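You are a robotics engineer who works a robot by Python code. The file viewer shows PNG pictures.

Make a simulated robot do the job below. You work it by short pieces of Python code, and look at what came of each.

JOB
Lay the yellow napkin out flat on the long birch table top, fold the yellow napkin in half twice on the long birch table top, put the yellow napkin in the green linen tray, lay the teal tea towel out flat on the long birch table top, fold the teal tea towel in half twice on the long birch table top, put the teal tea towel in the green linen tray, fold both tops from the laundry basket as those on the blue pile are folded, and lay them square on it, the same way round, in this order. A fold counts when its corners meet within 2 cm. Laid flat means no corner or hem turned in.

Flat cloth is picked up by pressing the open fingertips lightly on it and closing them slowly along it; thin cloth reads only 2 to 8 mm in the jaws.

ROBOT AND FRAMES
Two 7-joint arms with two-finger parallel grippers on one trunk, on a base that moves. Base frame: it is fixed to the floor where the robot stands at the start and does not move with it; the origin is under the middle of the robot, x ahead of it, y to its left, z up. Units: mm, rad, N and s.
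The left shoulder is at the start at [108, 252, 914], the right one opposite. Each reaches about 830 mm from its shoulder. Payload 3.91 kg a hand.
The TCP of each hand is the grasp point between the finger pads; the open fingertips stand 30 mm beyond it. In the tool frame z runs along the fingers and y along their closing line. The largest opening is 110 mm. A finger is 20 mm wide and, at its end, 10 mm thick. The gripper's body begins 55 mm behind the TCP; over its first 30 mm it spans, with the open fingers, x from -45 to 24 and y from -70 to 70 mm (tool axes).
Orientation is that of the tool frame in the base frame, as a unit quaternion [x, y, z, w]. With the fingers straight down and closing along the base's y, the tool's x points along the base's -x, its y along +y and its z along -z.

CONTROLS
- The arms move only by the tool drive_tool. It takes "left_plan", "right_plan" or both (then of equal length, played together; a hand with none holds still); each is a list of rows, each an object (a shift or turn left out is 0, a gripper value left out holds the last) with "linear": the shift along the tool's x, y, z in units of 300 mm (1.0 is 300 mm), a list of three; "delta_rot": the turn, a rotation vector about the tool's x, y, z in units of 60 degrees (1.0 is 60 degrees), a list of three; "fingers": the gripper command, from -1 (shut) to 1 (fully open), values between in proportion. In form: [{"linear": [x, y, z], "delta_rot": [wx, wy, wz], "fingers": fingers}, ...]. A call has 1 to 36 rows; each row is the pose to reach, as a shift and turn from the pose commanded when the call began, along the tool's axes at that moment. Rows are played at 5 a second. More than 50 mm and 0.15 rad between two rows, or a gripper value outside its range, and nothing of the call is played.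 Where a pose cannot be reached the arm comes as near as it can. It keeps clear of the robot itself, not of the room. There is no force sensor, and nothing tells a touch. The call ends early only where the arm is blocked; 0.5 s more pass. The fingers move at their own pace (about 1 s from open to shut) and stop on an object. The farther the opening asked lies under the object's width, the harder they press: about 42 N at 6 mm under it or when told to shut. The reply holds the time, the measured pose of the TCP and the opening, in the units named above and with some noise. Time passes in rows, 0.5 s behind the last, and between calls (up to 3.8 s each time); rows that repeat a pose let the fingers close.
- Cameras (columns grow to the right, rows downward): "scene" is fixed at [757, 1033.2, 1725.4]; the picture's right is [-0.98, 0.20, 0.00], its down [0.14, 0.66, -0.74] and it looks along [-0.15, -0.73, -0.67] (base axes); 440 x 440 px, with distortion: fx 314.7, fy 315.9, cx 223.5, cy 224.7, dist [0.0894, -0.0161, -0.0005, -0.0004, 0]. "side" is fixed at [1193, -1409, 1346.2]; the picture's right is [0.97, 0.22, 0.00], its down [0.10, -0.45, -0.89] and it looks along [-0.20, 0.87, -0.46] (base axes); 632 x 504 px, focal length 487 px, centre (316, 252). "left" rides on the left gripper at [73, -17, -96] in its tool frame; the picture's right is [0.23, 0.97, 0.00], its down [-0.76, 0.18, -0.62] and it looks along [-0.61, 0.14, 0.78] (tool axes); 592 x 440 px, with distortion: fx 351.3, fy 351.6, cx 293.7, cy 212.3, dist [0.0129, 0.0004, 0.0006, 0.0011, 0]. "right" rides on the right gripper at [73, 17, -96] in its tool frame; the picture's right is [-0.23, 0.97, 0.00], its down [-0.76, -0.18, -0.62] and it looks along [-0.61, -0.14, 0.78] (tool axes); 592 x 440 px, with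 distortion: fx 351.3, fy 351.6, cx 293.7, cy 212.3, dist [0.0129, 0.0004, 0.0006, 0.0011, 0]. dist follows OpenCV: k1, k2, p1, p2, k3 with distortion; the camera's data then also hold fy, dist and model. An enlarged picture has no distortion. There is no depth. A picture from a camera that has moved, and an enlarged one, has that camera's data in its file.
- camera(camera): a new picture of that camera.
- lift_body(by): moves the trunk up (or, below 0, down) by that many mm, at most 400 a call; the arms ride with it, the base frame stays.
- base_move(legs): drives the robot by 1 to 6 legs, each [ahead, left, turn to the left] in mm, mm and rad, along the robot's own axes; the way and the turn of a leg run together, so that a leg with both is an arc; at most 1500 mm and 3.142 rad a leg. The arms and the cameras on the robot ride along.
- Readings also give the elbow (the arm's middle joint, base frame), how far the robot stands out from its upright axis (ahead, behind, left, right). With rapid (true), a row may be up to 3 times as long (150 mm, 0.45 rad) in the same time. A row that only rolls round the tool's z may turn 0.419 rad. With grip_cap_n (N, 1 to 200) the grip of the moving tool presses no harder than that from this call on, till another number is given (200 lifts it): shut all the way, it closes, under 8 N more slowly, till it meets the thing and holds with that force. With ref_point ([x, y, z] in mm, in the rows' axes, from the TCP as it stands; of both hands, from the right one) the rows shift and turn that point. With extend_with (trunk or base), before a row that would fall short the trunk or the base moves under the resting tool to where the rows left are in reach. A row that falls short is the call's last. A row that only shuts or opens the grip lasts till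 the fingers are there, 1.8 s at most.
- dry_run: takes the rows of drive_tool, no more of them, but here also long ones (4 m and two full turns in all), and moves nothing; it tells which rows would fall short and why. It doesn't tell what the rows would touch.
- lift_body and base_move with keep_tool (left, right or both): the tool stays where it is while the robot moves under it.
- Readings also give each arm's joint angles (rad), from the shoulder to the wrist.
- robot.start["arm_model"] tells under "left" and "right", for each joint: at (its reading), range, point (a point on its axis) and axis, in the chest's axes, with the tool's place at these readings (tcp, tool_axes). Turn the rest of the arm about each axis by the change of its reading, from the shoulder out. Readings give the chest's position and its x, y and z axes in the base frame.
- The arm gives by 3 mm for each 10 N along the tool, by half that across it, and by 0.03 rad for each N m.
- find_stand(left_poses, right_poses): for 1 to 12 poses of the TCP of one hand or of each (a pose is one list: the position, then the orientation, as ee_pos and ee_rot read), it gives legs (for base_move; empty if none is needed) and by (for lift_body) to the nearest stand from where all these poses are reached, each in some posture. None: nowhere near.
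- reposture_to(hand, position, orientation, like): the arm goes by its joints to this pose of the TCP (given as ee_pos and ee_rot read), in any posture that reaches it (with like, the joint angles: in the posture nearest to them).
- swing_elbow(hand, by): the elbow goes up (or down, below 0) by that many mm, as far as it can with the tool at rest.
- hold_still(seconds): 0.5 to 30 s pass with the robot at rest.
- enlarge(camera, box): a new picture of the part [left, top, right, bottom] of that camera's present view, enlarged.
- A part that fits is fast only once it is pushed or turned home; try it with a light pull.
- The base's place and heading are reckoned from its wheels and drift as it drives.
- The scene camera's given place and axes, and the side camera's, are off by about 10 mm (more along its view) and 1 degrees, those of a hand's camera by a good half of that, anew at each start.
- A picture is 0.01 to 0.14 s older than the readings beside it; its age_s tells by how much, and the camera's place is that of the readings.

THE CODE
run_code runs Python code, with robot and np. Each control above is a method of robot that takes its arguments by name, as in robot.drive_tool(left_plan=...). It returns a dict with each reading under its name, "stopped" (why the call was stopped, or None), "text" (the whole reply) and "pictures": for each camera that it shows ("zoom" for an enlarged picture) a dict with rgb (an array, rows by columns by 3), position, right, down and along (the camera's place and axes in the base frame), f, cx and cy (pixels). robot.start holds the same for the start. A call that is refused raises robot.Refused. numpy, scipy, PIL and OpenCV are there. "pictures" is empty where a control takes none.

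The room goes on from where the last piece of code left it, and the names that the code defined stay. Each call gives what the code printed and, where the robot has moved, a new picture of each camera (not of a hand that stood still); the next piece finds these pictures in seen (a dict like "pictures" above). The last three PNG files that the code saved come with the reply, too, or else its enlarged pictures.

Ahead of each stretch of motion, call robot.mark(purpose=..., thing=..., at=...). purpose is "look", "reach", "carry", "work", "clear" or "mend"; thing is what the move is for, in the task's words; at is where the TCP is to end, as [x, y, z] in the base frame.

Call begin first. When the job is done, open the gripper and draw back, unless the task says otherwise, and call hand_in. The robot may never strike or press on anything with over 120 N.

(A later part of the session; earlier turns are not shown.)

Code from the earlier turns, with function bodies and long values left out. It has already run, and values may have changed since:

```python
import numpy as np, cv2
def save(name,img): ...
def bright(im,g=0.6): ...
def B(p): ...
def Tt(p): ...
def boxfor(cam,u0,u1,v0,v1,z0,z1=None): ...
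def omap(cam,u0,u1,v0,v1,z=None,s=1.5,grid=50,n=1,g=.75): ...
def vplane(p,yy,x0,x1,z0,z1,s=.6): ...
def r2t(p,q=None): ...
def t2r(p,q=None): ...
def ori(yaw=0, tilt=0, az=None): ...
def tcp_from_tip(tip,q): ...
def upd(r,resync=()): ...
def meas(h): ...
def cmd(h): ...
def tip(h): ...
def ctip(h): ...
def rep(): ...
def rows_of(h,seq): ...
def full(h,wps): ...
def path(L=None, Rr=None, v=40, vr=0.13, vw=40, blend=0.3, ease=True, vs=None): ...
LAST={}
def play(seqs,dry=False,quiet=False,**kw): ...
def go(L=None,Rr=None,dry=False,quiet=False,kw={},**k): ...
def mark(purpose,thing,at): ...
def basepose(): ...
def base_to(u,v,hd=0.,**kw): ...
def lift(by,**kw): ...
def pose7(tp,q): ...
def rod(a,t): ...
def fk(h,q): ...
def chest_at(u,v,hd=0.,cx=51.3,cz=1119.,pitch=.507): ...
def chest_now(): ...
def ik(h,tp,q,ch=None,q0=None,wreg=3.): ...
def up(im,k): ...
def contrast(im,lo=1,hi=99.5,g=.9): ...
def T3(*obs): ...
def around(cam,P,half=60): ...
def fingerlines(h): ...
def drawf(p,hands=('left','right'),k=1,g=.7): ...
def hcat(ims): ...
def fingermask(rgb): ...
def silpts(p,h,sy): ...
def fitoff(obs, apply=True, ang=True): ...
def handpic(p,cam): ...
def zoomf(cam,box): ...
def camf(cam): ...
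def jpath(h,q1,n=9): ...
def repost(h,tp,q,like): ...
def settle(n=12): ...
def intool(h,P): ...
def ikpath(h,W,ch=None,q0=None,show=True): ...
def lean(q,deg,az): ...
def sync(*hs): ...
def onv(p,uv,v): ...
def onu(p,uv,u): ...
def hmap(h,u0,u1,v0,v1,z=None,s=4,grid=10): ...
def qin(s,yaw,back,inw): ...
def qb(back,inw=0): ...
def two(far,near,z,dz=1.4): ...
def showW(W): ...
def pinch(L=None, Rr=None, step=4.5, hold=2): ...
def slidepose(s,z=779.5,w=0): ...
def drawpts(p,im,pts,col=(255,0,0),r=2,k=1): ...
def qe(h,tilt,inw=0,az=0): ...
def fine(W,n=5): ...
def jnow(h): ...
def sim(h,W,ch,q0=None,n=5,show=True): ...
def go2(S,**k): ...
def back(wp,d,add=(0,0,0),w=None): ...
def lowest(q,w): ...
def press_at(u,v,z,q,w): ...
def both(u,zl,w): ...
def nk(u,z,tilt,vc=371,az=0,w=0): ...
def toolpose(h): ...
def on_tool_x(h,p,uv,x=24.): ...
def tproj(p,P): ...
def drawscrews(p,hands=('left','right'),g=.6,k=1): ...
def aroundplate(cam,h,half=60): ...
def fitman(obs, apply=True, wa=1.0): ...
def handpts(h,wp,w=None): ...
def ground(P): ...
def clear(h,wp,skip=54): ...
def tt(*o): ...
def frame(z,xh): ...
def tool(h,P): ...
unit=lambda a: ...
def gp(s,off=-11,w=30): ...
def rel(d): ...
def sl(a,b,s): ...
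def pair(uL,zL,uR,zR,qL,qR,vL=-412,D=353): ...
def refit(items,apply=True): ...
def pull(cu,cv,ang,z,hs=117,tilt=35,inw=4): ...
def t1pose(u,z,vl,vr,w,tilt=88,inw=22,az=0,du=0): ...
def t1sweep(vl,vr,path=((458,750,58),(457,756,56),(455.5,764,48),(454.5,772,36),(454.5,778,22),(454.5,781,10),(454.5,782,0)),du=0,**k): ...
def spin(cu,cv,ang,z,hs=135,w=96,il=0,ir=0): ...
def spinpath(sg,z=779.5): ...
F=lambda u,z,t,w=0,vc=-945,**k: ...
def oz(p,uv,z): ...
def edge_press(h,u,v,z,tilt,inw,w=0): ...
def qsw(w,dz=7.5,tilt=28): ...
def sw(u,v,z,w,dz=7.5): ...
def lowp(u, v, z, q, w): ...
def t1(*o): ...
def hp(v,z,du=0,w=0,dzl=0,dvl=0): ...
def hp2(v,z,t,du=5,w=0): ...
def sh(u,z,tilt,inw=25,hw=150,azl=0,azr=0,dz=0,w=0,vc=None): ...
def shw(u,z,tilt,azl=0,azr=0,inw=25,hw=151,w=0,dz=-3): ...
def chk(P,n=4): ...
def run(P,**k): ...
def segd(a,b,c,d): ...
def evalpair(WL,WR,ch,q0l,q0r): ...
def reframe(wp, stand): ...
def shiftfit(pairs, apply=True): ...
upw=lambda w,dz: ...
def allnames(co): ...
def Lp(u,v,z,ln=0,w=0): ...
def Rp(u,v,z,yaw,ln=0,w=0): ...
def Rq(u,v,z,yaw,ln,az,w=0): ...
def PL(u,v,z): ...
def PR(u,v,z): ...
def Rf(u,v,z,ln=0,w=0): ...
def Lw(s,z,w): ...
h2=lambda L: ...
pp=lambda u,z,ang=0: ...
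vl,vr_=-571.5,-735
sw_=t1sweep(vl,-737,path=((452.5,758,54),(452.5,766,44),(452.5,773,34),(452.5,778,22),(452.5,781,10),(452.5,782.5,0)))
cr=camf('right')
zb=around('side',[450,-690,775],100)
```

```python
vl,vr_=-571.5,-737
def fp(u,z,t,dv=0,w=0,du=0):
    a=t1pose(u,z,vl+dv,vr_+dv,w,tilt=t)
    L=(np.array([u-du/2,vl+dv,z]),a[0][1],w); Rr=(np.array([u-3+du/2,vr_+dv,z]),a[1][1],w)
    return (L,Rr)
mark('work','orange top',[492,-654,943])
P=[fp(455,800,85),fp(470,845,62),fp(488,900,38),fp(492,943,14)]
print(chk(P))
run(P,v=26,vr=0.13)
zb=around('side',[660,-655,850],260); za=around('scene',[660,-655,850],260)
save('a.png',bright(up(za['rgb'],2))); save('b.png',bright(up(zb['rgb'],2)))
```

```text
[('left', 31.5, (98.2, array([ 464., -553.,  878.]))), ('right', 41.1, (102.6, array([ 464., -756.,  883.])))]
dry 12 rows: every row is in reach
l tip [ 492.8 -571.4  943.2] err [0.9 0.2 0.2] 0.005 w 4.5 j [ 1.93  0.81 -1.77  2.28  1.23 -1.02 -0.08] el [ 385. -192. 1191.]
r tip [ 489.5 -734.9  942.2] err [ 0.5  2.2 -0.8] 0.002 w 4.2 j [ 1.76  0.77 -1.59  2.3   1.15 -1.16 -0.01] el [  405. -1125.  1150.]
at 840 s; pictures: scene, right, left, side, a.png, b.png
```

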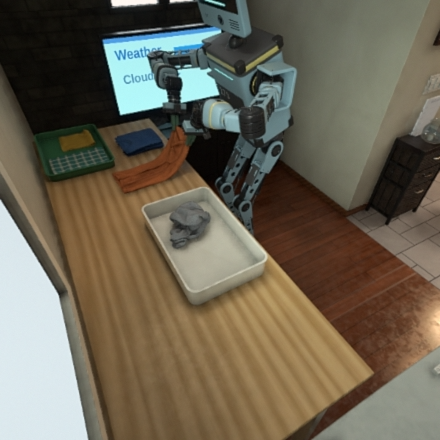

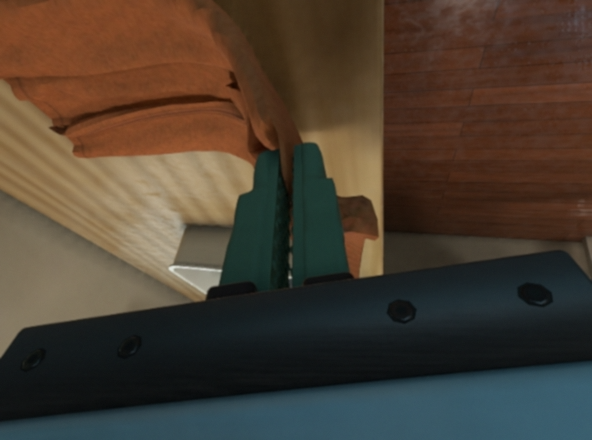

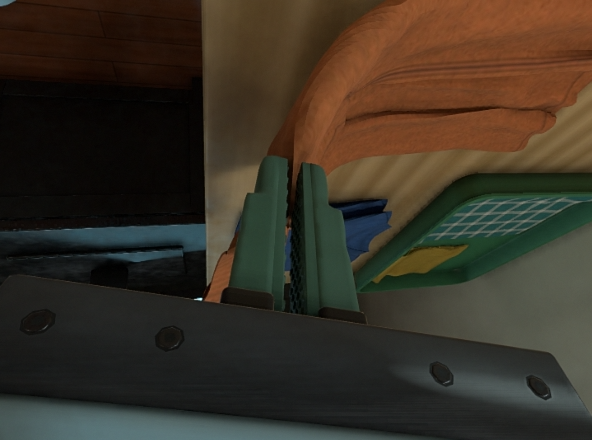

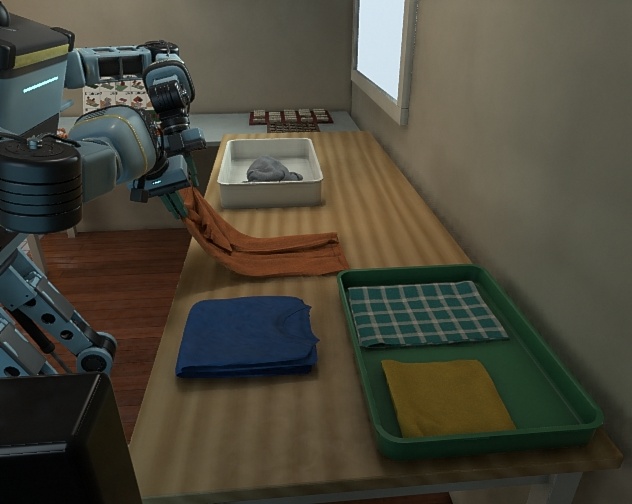

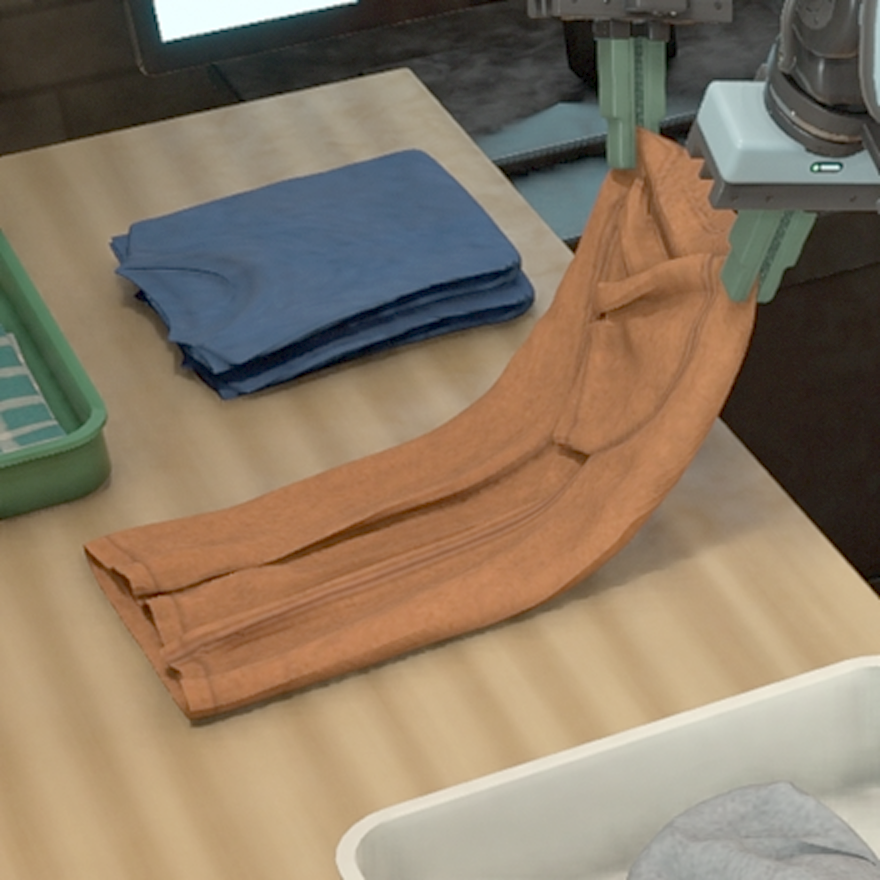

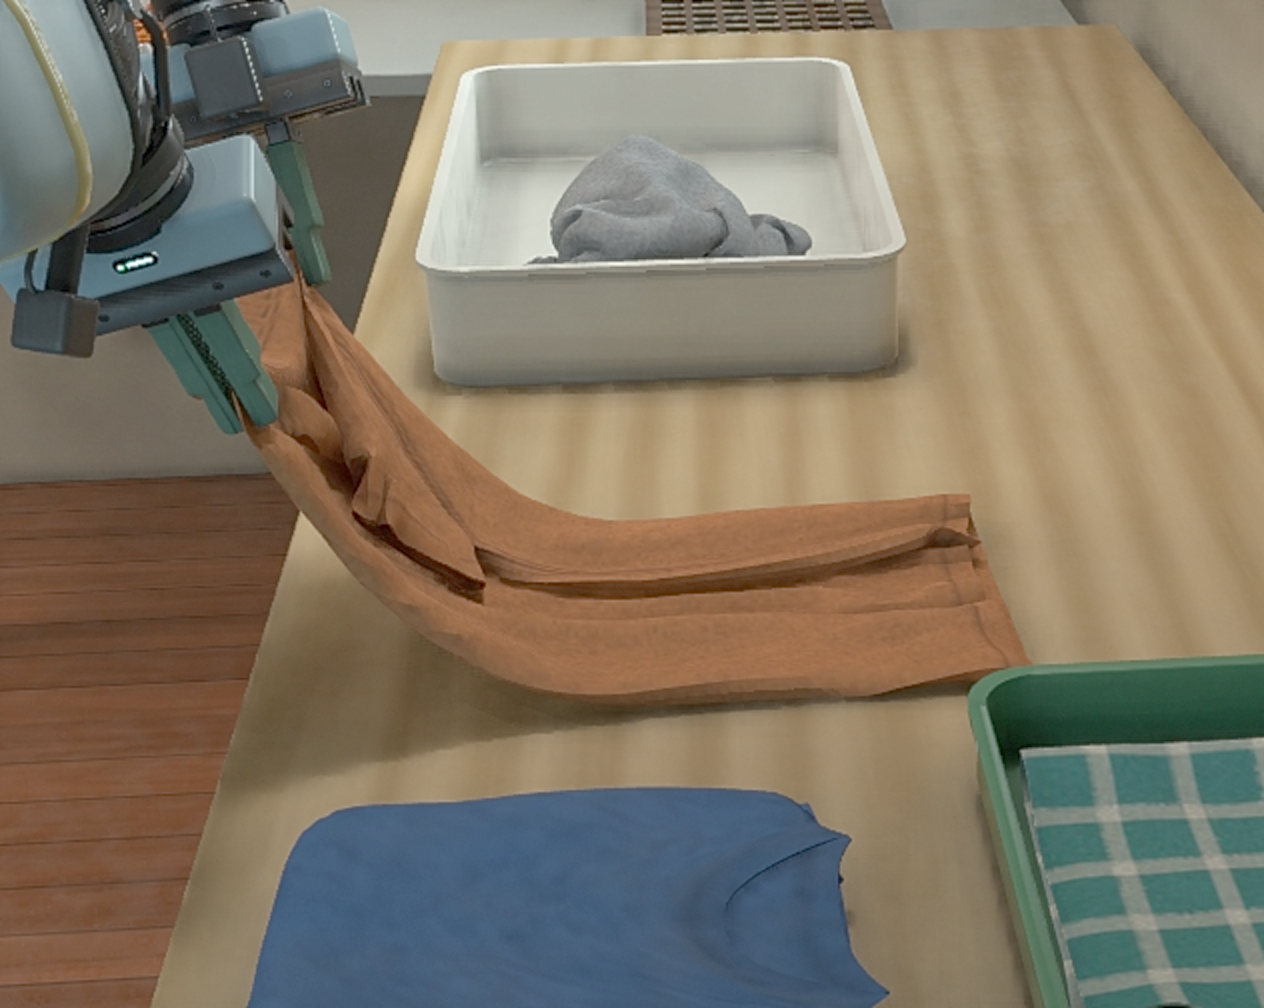

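```python
print(tt((za,190,718),(zb,968,497)), tt((za,85,546),(zb,1030,662)))
print(oz(za,(190/2,718/2),783),oz(za,(85/2,546/2),790))
m=omap('scene',560,900,-800,-480,z=784,s=2,n=3)
m2=omap('side',560,900,-800,-480,z=784,s=2,n=3)
save('a.png',hcat([m,m2]))
zp=around('side',[740,-960,800],110)
zq=around('scene',[740,-960,800],120)
save('b.png',bright(up(zp['rgb'],2),0.5)); save('c.png',bright(up(zq['rgb'],2),0.5))
```

```text
(array([ 851.2, -542.5,  792.4]), array([0.9, 0.9])) (array([ 856.8, -736.3,  791.6]), array([0.6, 0.6]))
[ 850.  -555.1  783. ] [ 856.9 -738.3  790. ]
at 840 s; pictures: a.png, b.png, c.png
```

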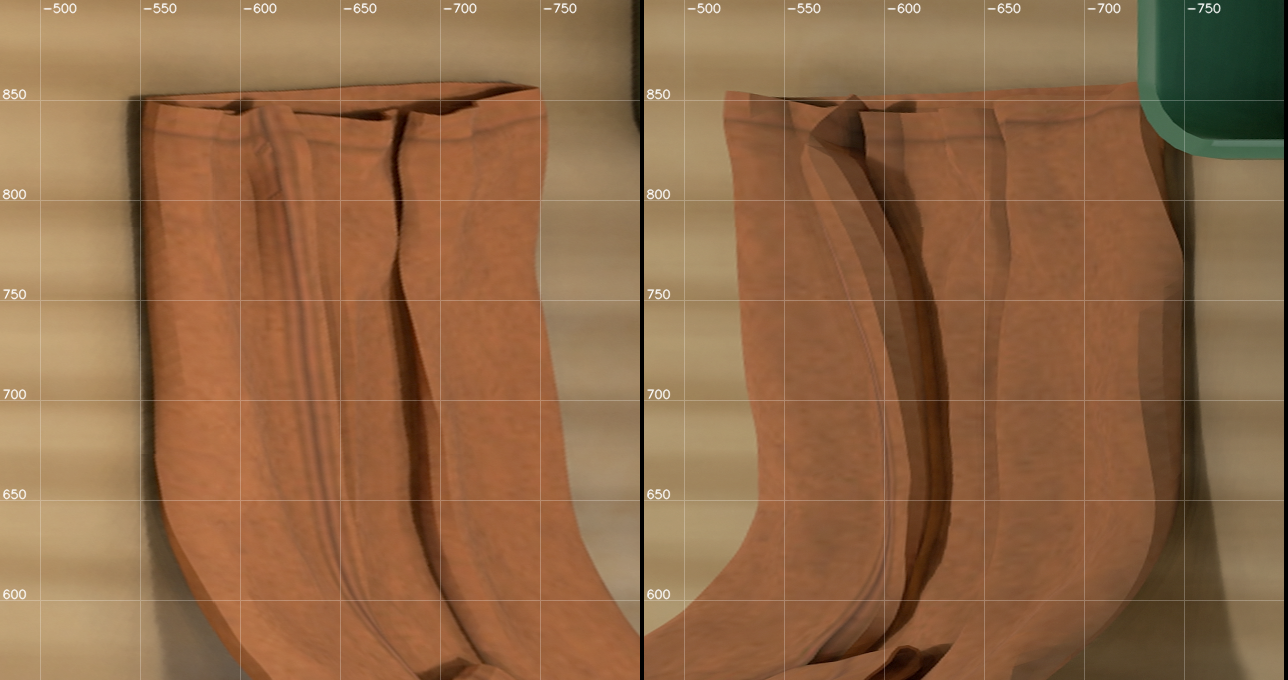

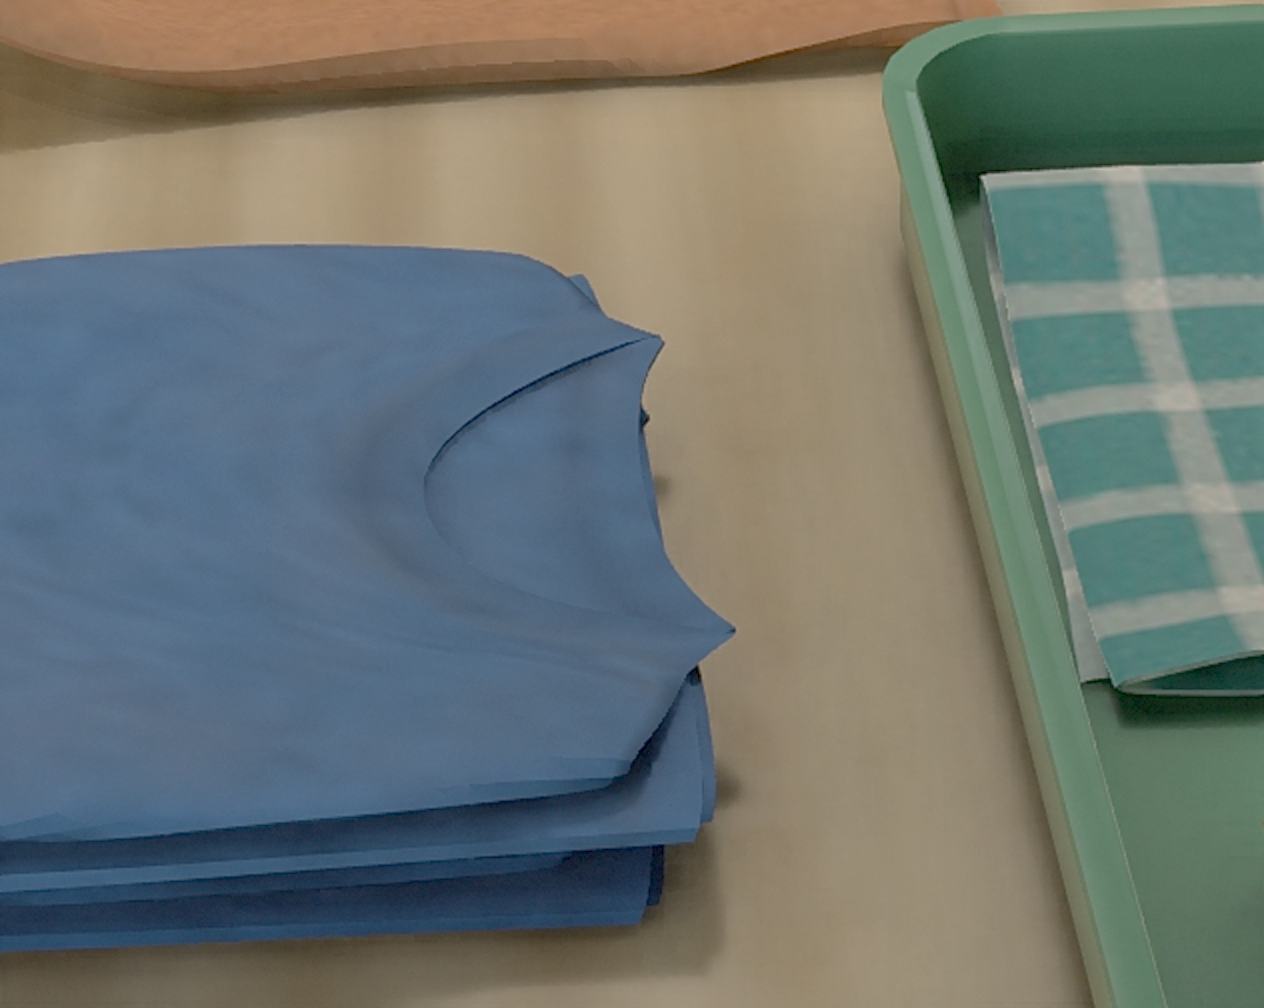

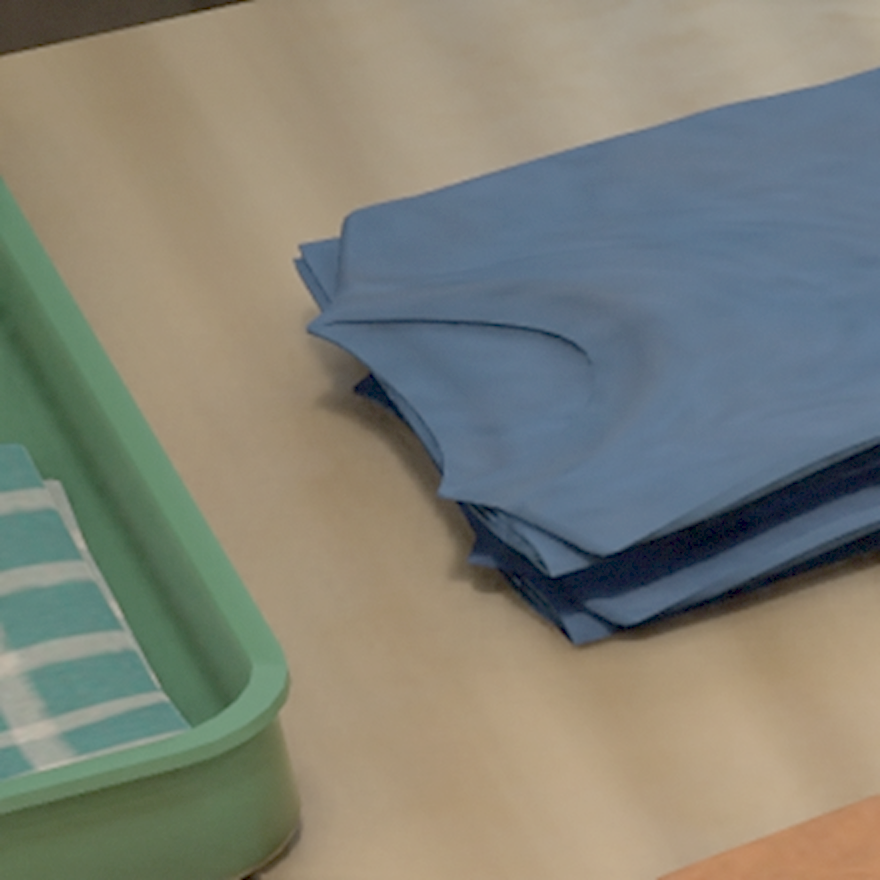

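```python
for n,a,b in [('collarR',(735,630),(310,330)),('collarL',(663,342),(441,494)),('hemR1',(697,838),(300,245)),('hemR2',(714,815),(295,261)),('shR',(626,775),(350,213)),('hemL',(583,276),(550,575)),('shL',(530,257),(603,553)),('neck',(426,490),(594,385))]:
    print(n,tt((zp,*a),(zq,*b)))
```

```text
collarR (array([  756.8, -1017.5,   808.9]), array([0., 0.]))
collarL (array([ 751. , -912.9,  810.1]), array([0.2, 0.2]))
hemR1 (array([  744.1, -1075.2,   804.2]), array([0.5, 0.5]))
hemR2 (array([  747.8, -1068. ,   803.6]), array([0.3, 0.3]))
shR (array([  730.6, -1067.1,   814.1]), array([0.1, 0.1]))
hemL (array([ 735.6, -872.5,  802.7]), array([0.3, 0.3]))
shL (array([ 722.5, -869.3,  806.9]), array([0.5, 0.5]))
neck (array([ 696.2, -958.2,  805.4]), array([0.9, 0.9]))
at 840 s; pictures: none, as the robot has not moved
```

```python
mark('work','orange top',[605,-648,975])
P=[fp(555,962,6,dv=3),fp(603,974,-4,dv=6)]
run(P,v=24,vr=0.1)
ch=chest_at(288,-650,0,26,1203,0.349)
W=[fp(603,974,-4,dv=6),fp(660,935,-8,7),fp(740,868,-14,8),fp(800,822,-20,8),fp(826,808,-20,8)]
print(evalpair([w[0] for w in W],[w[1] for w in W],ch,jnow('left'),jnow('right')))
```

```text
dry 7 rows: every row is in reach
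l tip [ 602.9 -564.7  973.9] err [-0.2  0.8 -0. ] 0.003 w 4.5 j [ 1.95  0.61 -1.66  1.62  1.87 -1.22 -0.62] el [ 428. -244. 1201.]
r tip [ 603.1 -729.6  974.4] err [3.1 1.3 0.4] 0.003 w 4.1 j [ 1.83  0.58 -1.48  1.64  1.74 -1.31 -0.51] el [  444. -1068.  1168.]
Traceback (most recent call last):
  File "code399", line 6, in <module>
    print(evalpair([w[0] for w in W],[w[1] for w in W],ch,jnow('left'),jnow('right')))
          ~~~~~~~~^^^^^^^^^^^^^^^^^^^^^^^^^^^^^^^^^^^^^^^^^^^^^^^^^^^^^^^^^^^^^^^^^^^
  File "code343", line 9, in evalpair
    for t,o in W:
        ^^^
ValueError: too many values to unpack (expected 2)
at 843 s; pictures: scene, right, left, side
```

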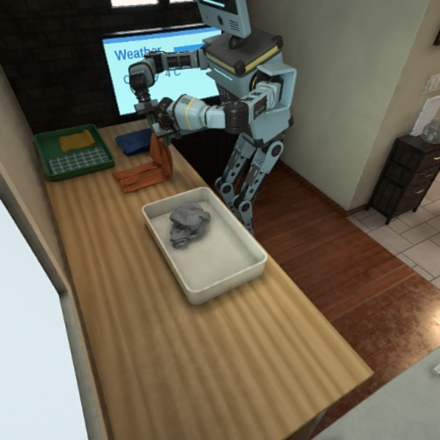

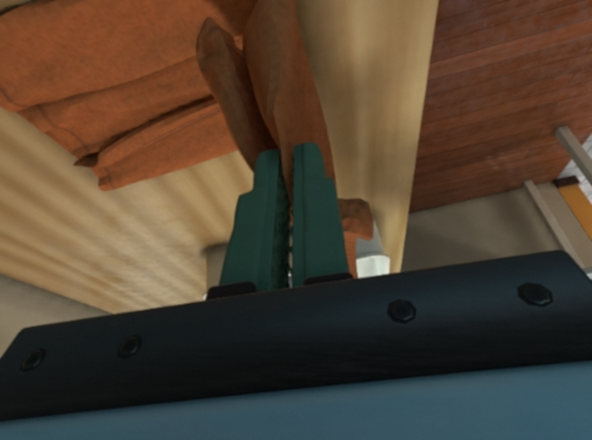

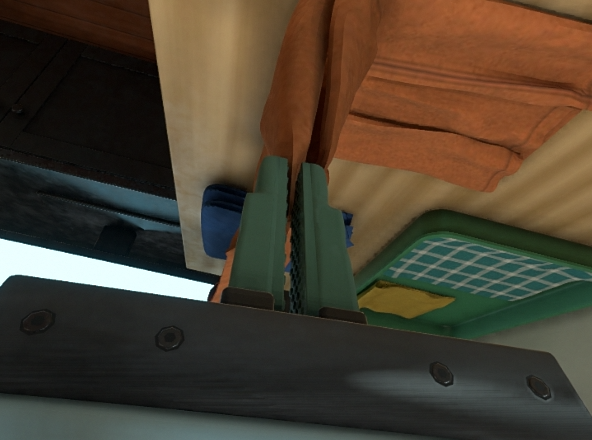

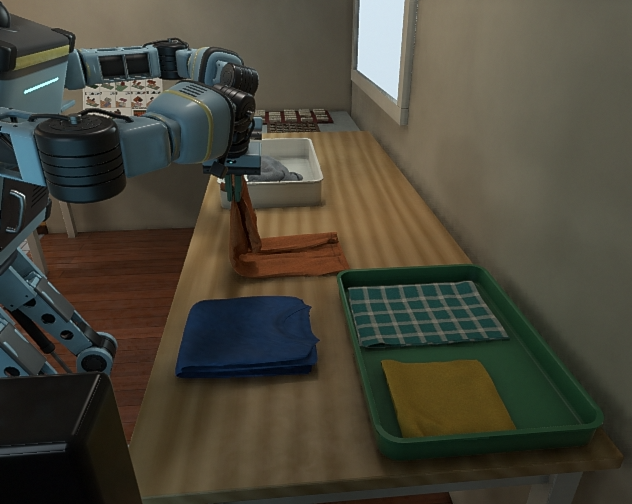

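```python
for bu in (288,305):
    ch=chest_at(bu,-648,0,26,1203,0.349)
    for h,i in (('left',0),('right',1)):
        print(bu,h); r=sim(h,[(w[i][0],w[i][1]) for w in W],ch,q0=jnow(h),n=2)
zb=around('side',[680,-655,860],200); za=around('scene',[680,-655,860],200)
save('a.png',bright(up(za['rgb'],2))); save('b.png',bright(up(zb['rgb'],1.6)))
```

```text
288 left
l [ 603. -566.  974.] [ 1.95  0.8  -1.67  2.37  1.6  -1.12 -0.01] 0.0 [ 585. -177. 1200.]
l [ 660. -564.  935.] [ 1.88  0.75 -1.72  2.1   1.69 -1.09 -0.25] 0.0 [ 596. -191. 1182.]
l [ 740. -564.  868.] [ 1.78  0.59 -1.76  1.63  1.87 -1.11 -0.61] 0.0 [ 622. -235. 1150.]
l [ 800. -564.  822.] [ 1.7   0.38 -1.77  1.13  2.05 -1.23 -0.91] 0.0 [ 644. -300. 1120.]
l [ 826. -564.  808.] [ 1.67  0.28 -1.77  0.9   2.08 -1.28 -1.03] 0.0 [ 649. -332. 1109.]
288 right
r [ 600. -731.  974.] [ 1.79  0.81 -1.51  2.38  1.56 -1.23 -0.  ] 0.0 [  582. -1120.  1166.]
r [ 657. -730.  935.] [ 1.74  0.75 -1.55  2.11  1.62 -1.2  -0.23] 0.0 [  592. -1106.  1149.]
r [ 737. -729.  868.] [ 1.66  0.6  -1.6   1.64  1.76 -1.21 -0.56] 0.0 [  615. -1062.  1120.]
r [ 797. -729.  822.] [ 1.61  0.39 -1.61  1.14  1.9  -1.31 -0.86] 0.0 [ 637. -999. 1098.]
r [ 823. -729.  808.] [ 1.6   0.29 -1.61  0.92  1.93 -1.34 -0.98] 0.0 [ 643. -967. 1092.]
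305 left
l [ 603. -566.  974.] [ 1.95  0.81 -1.67  2.42  1.57 -1.12  0.04] 0.0 [ 601. -176. 1200.]
l [ 660. -564.  935.] [ 1.88  0.77 -1.72  2.16  1.66 -1.08 -0.2 ] 0.0 [ 610. -187. 1181.]
l [ 740. -564.  868.] [ 1.78  0.62 -1.77  1.71  1.84 -1.09 -0.56] 0.0 [ 635. -227. 1150.]
l [ 800. -564.  822.] [ 1.7   0.42 -1.78  1.23  2.02 -1.2  -0.86] 0.0 [ 656. -286. 1121.]
l [ 826. -564.  808.] [ 1.67  0.34 -1.78  1.03  2.06 -1.24 -0.97] 0.0 [ 662. -313. 1112.]
305 right
r [ 600. -731.  974.] [ 1.79  0.81 -1.51  2.43  1.54 -1.23  0.05] 0.0 [  598. -1121.  1165.]
r [ 657. -730.  935.] [ 1.73  0.77 -1.56  2.17  1.6  -1.2  -0.18] 0.0 [  605. -1110.  1148.]
r [ 737. -729.  868.] [ 1.66  0.62 -1.6   1.72  1.73 -1.19 -0.52] 0.0 [  627. -1070.  1120.]
r [ 797. -729.  822.] [ 1.61  0.43 -1.62  1.24  1.89 -1.28 -0.81] 0.0 [  649. -1013.  1098.]
r [ 823. -729.  808.] [ 1.6   0.35 -1.62  1.05  1.91 -1.31 -0.92] 0.0 [ 656. -986. 1092.]
at 844 s; pictures: a.png, b.png
```

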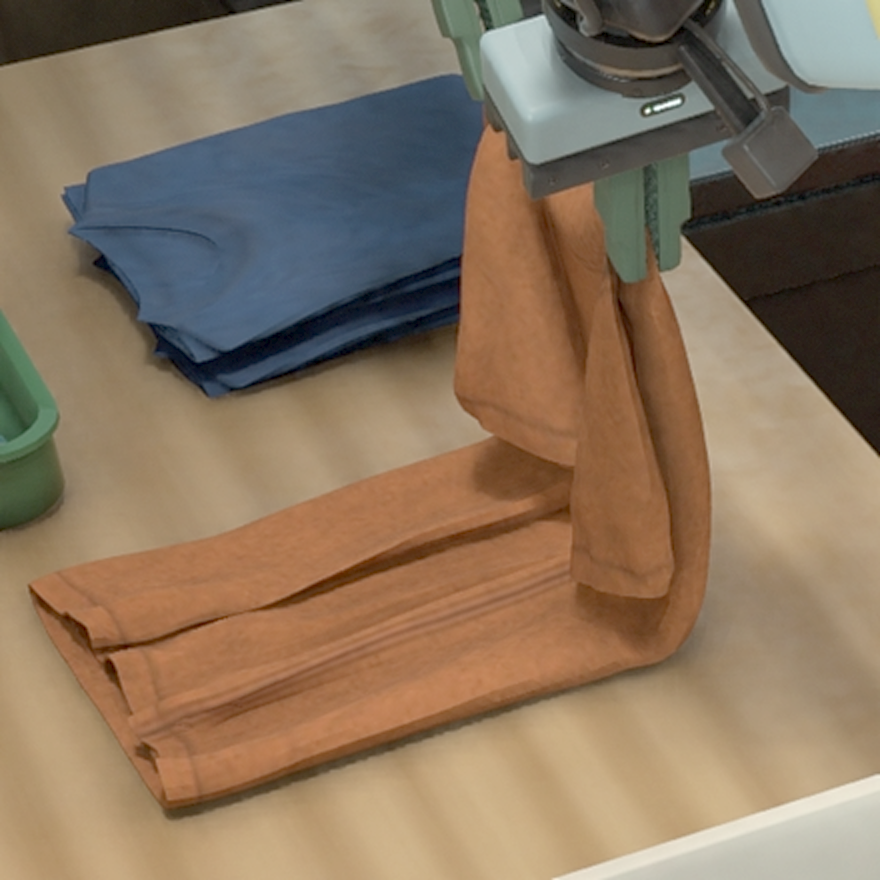

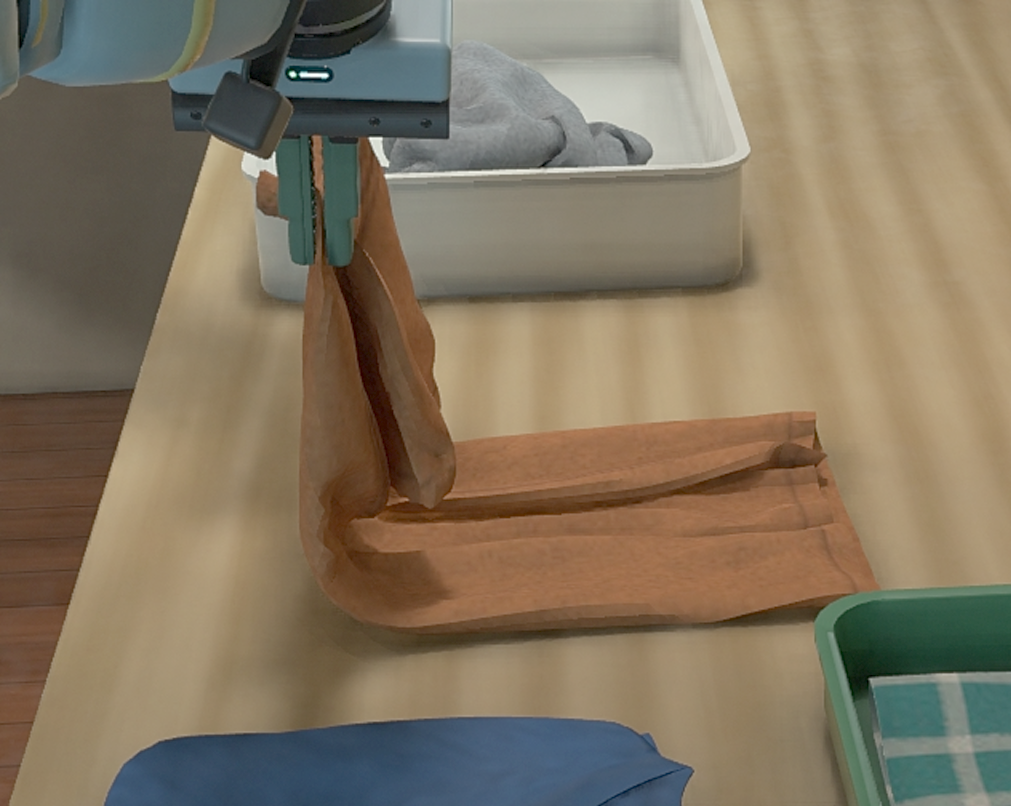

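```python
def avg(cam,P,half,n=6):
    ps=[around(cam,P,half) for _ in range(n)]
    p=dict(ps[0]); p['rgb']=np.mean([q['rgb'].astype(float) for q in ps],0)
    return p
zp=avg('side',[630,-965,805],80); zq=avg('scene',[640,-930,800],36)
def stretch(im,mask,lo=2,hi=98):
    g=im.mean(2); a,b=np.percentile(g[mask],[lo,hi])
    return (np.clip((g-a)/(b-a),0,1)*255).astype(np.uint8)[...,None].repeat(3,2)
im=zp['rgb']; mk=(im[...,2]>im[...,0]*1.5)
save('a.png',up(stretch(im,mk,12,99.5),2))
im=zq['rgb']; mk=(im[...,2]>im[...,0]*1.4)
save('b.png',up(stretch(im,mk,25,99.5),2))
save('c.png',bright(up(im.astype(np.uint8),2),0.4))
```

```text
at 844 s; pictures: a.png, b.png, c.png
```

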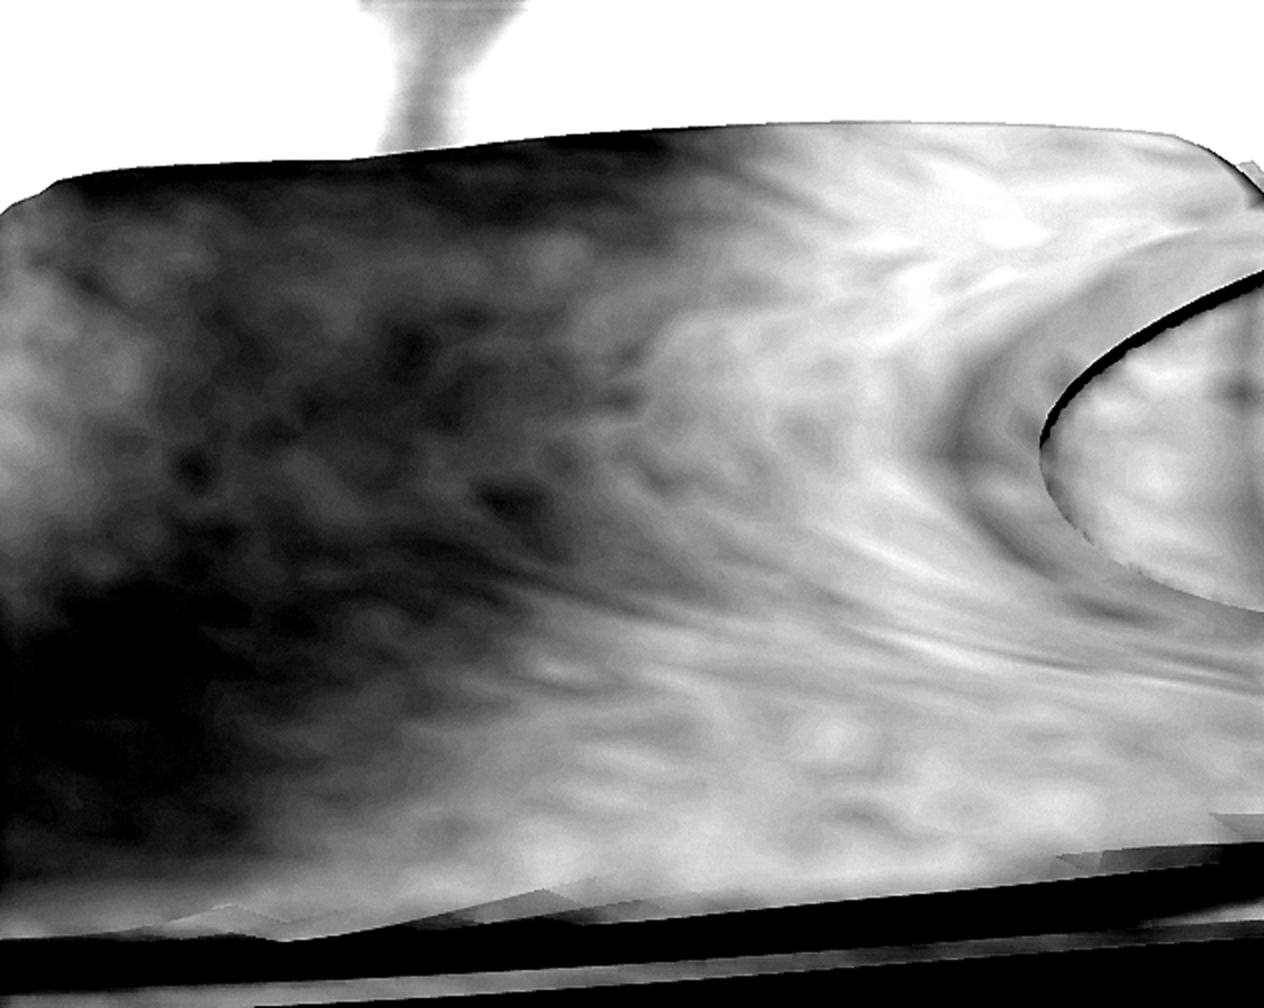

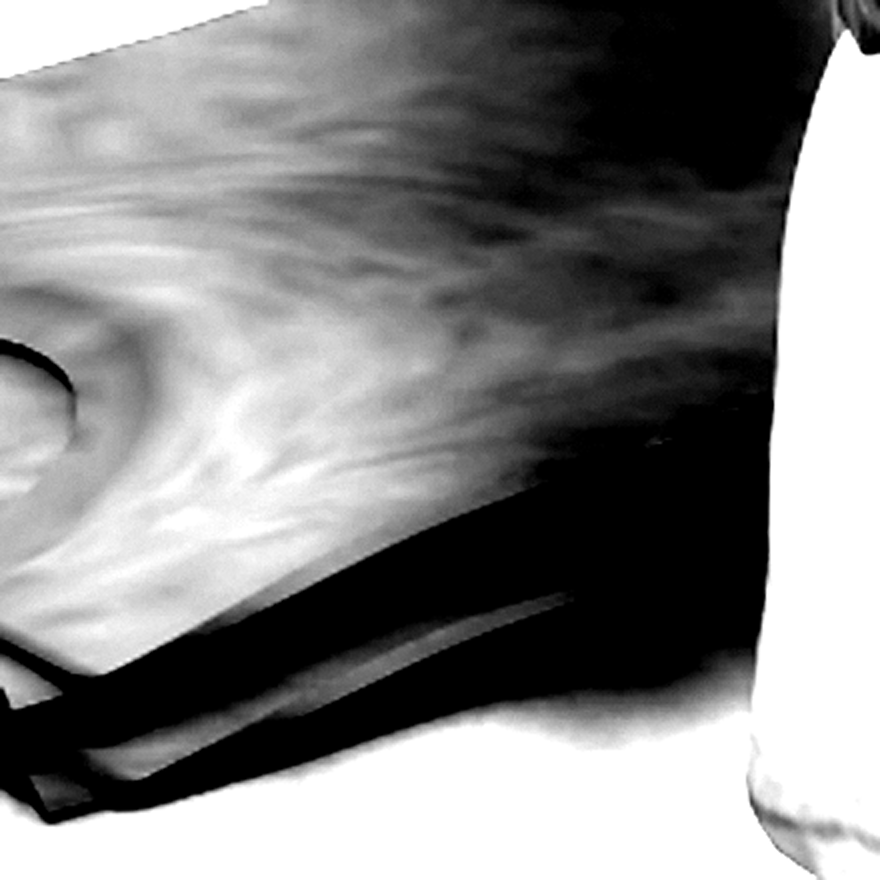

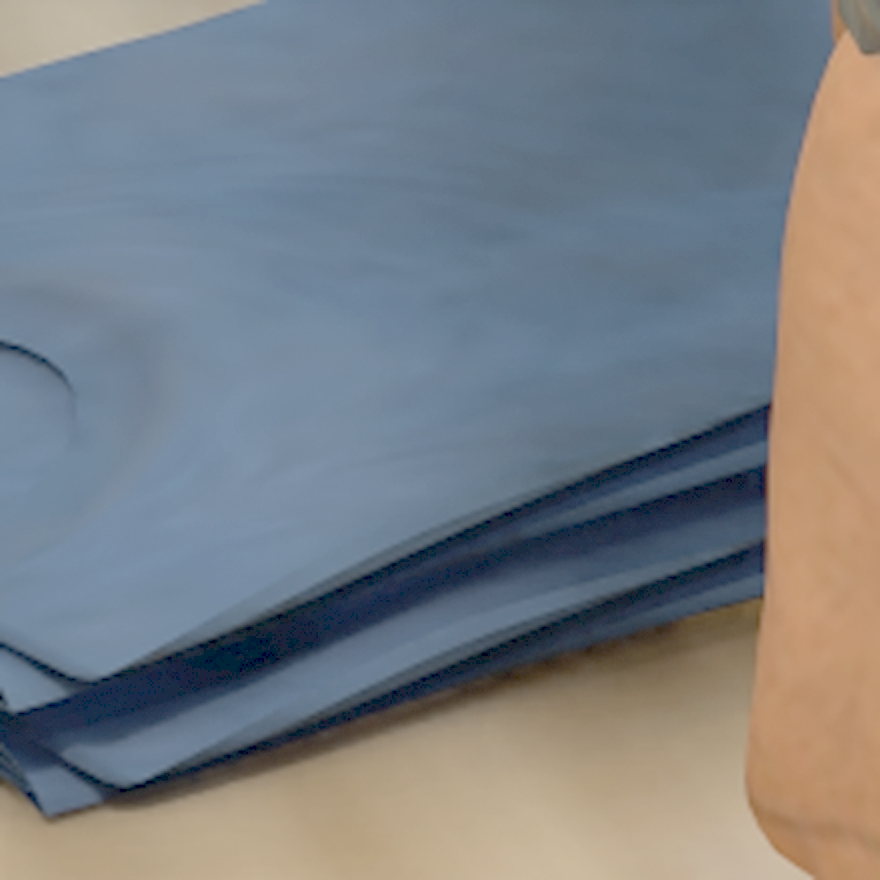

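```python
mark('work','orange top',[603,-648,974])
base_to(290,-650,0.0,keep_tool='both')
rep(); print(ctip('left'),ctip('right'))
za=aroundplate('side','right',70); zc=aroundplate('scene','left',40)
save('a.png',drawscrews(za,k=2)); save('b.png',drawscrews(zc,k=2))
zs=around('scene',[680,-655,860],200); save('c.png',bright(up(zs['rgb'],2)))
```

```text
base (array([ 291.29483467, -652.25539231]), np.float64(0.004198152014298129)) None
l tip [ 601.2 -564.6  973.9] err [0. 0. 0.] 0.000 w 4.5 j [ 1.98  0.82 -1.71  2.39  1.61 -1.09 -0.01] el [ 585. -178. 1207.]
r tip [ 601.4 -728.8  974.3] err [0. 0. 0.] 0.000 w 4.1 j [ 1.83  0.79 -1.54  2.38  1.56 -1.21  0.02] el [  595. -1116.  1174.]
[ 601.15936398 -564.64608252  973.87003817] [ 601.40364148 -728.76048829  974.30776949]
at 849 s; pictures: scene, side, a.png, b.png, c.png
```

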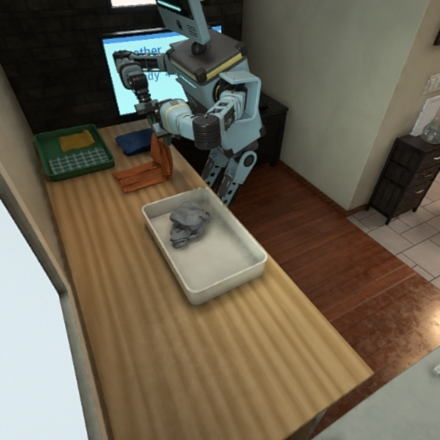

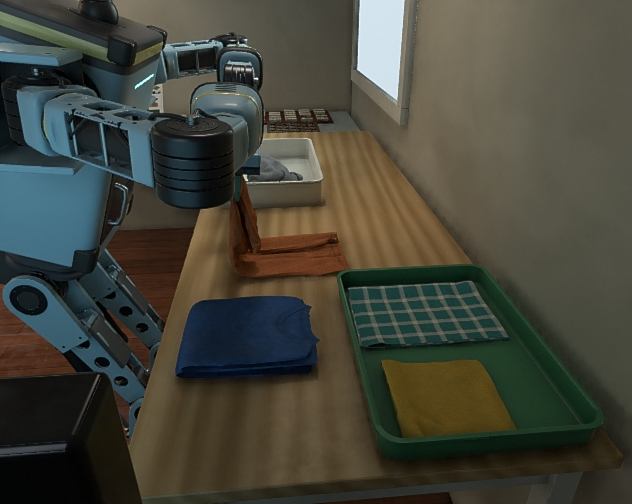

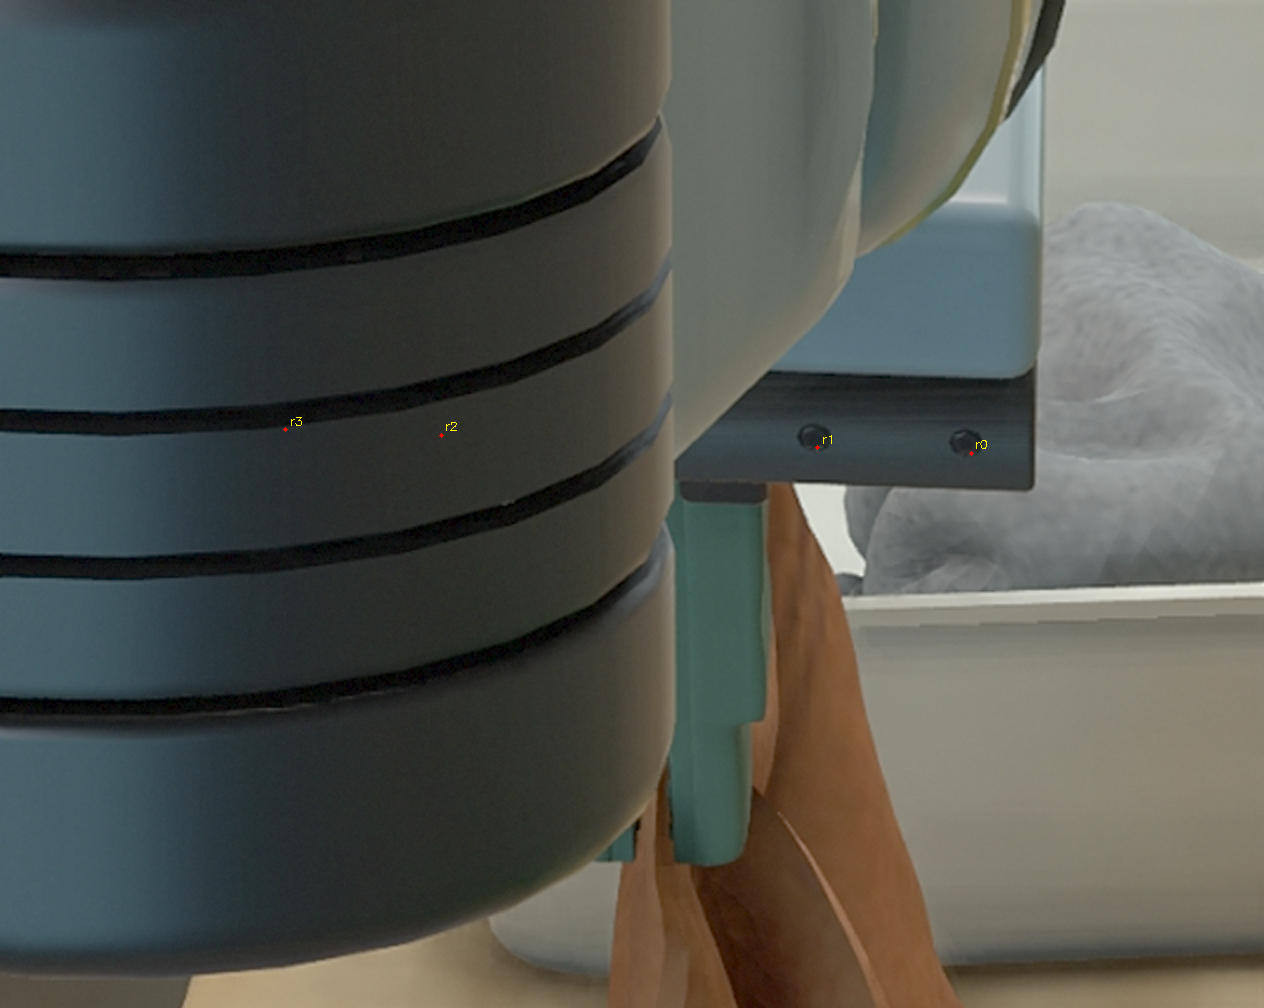

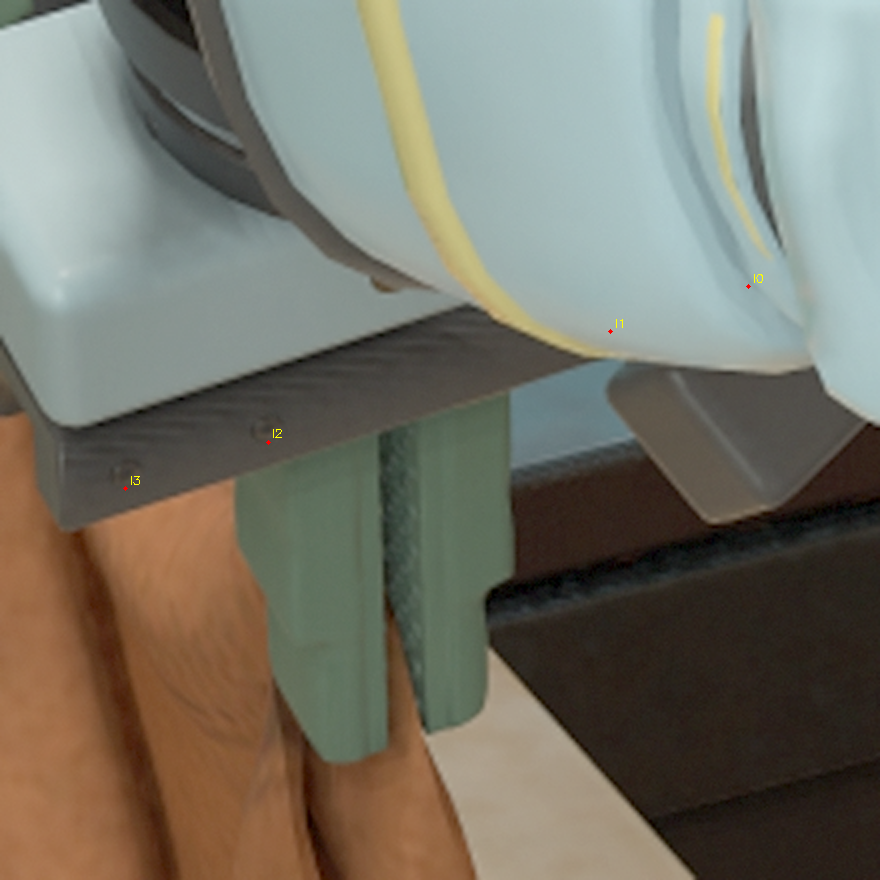

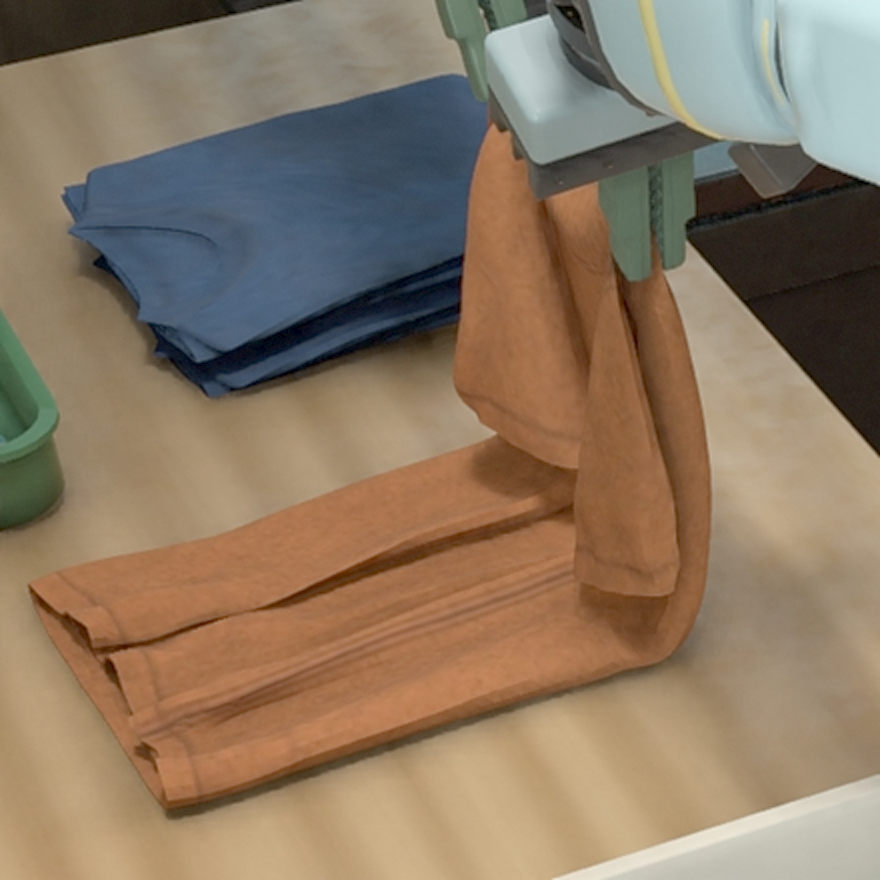

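```python
zs=around('scene',[640,-650,870],130); zd=around('side',[640,-650,870],130)
cl=camf('left'); cr=camf('right')
save('a.png',hcat([bright(up(zs['rgb'],2)),bright(up(zd['rgb'],2))[:880]])); save('b.png',bright(up(cl['rgb'],2))); save('c.png',bright(up(cr['rgb'],2)))
```

```text
at 849 s; pictures: b.png, c.png
```

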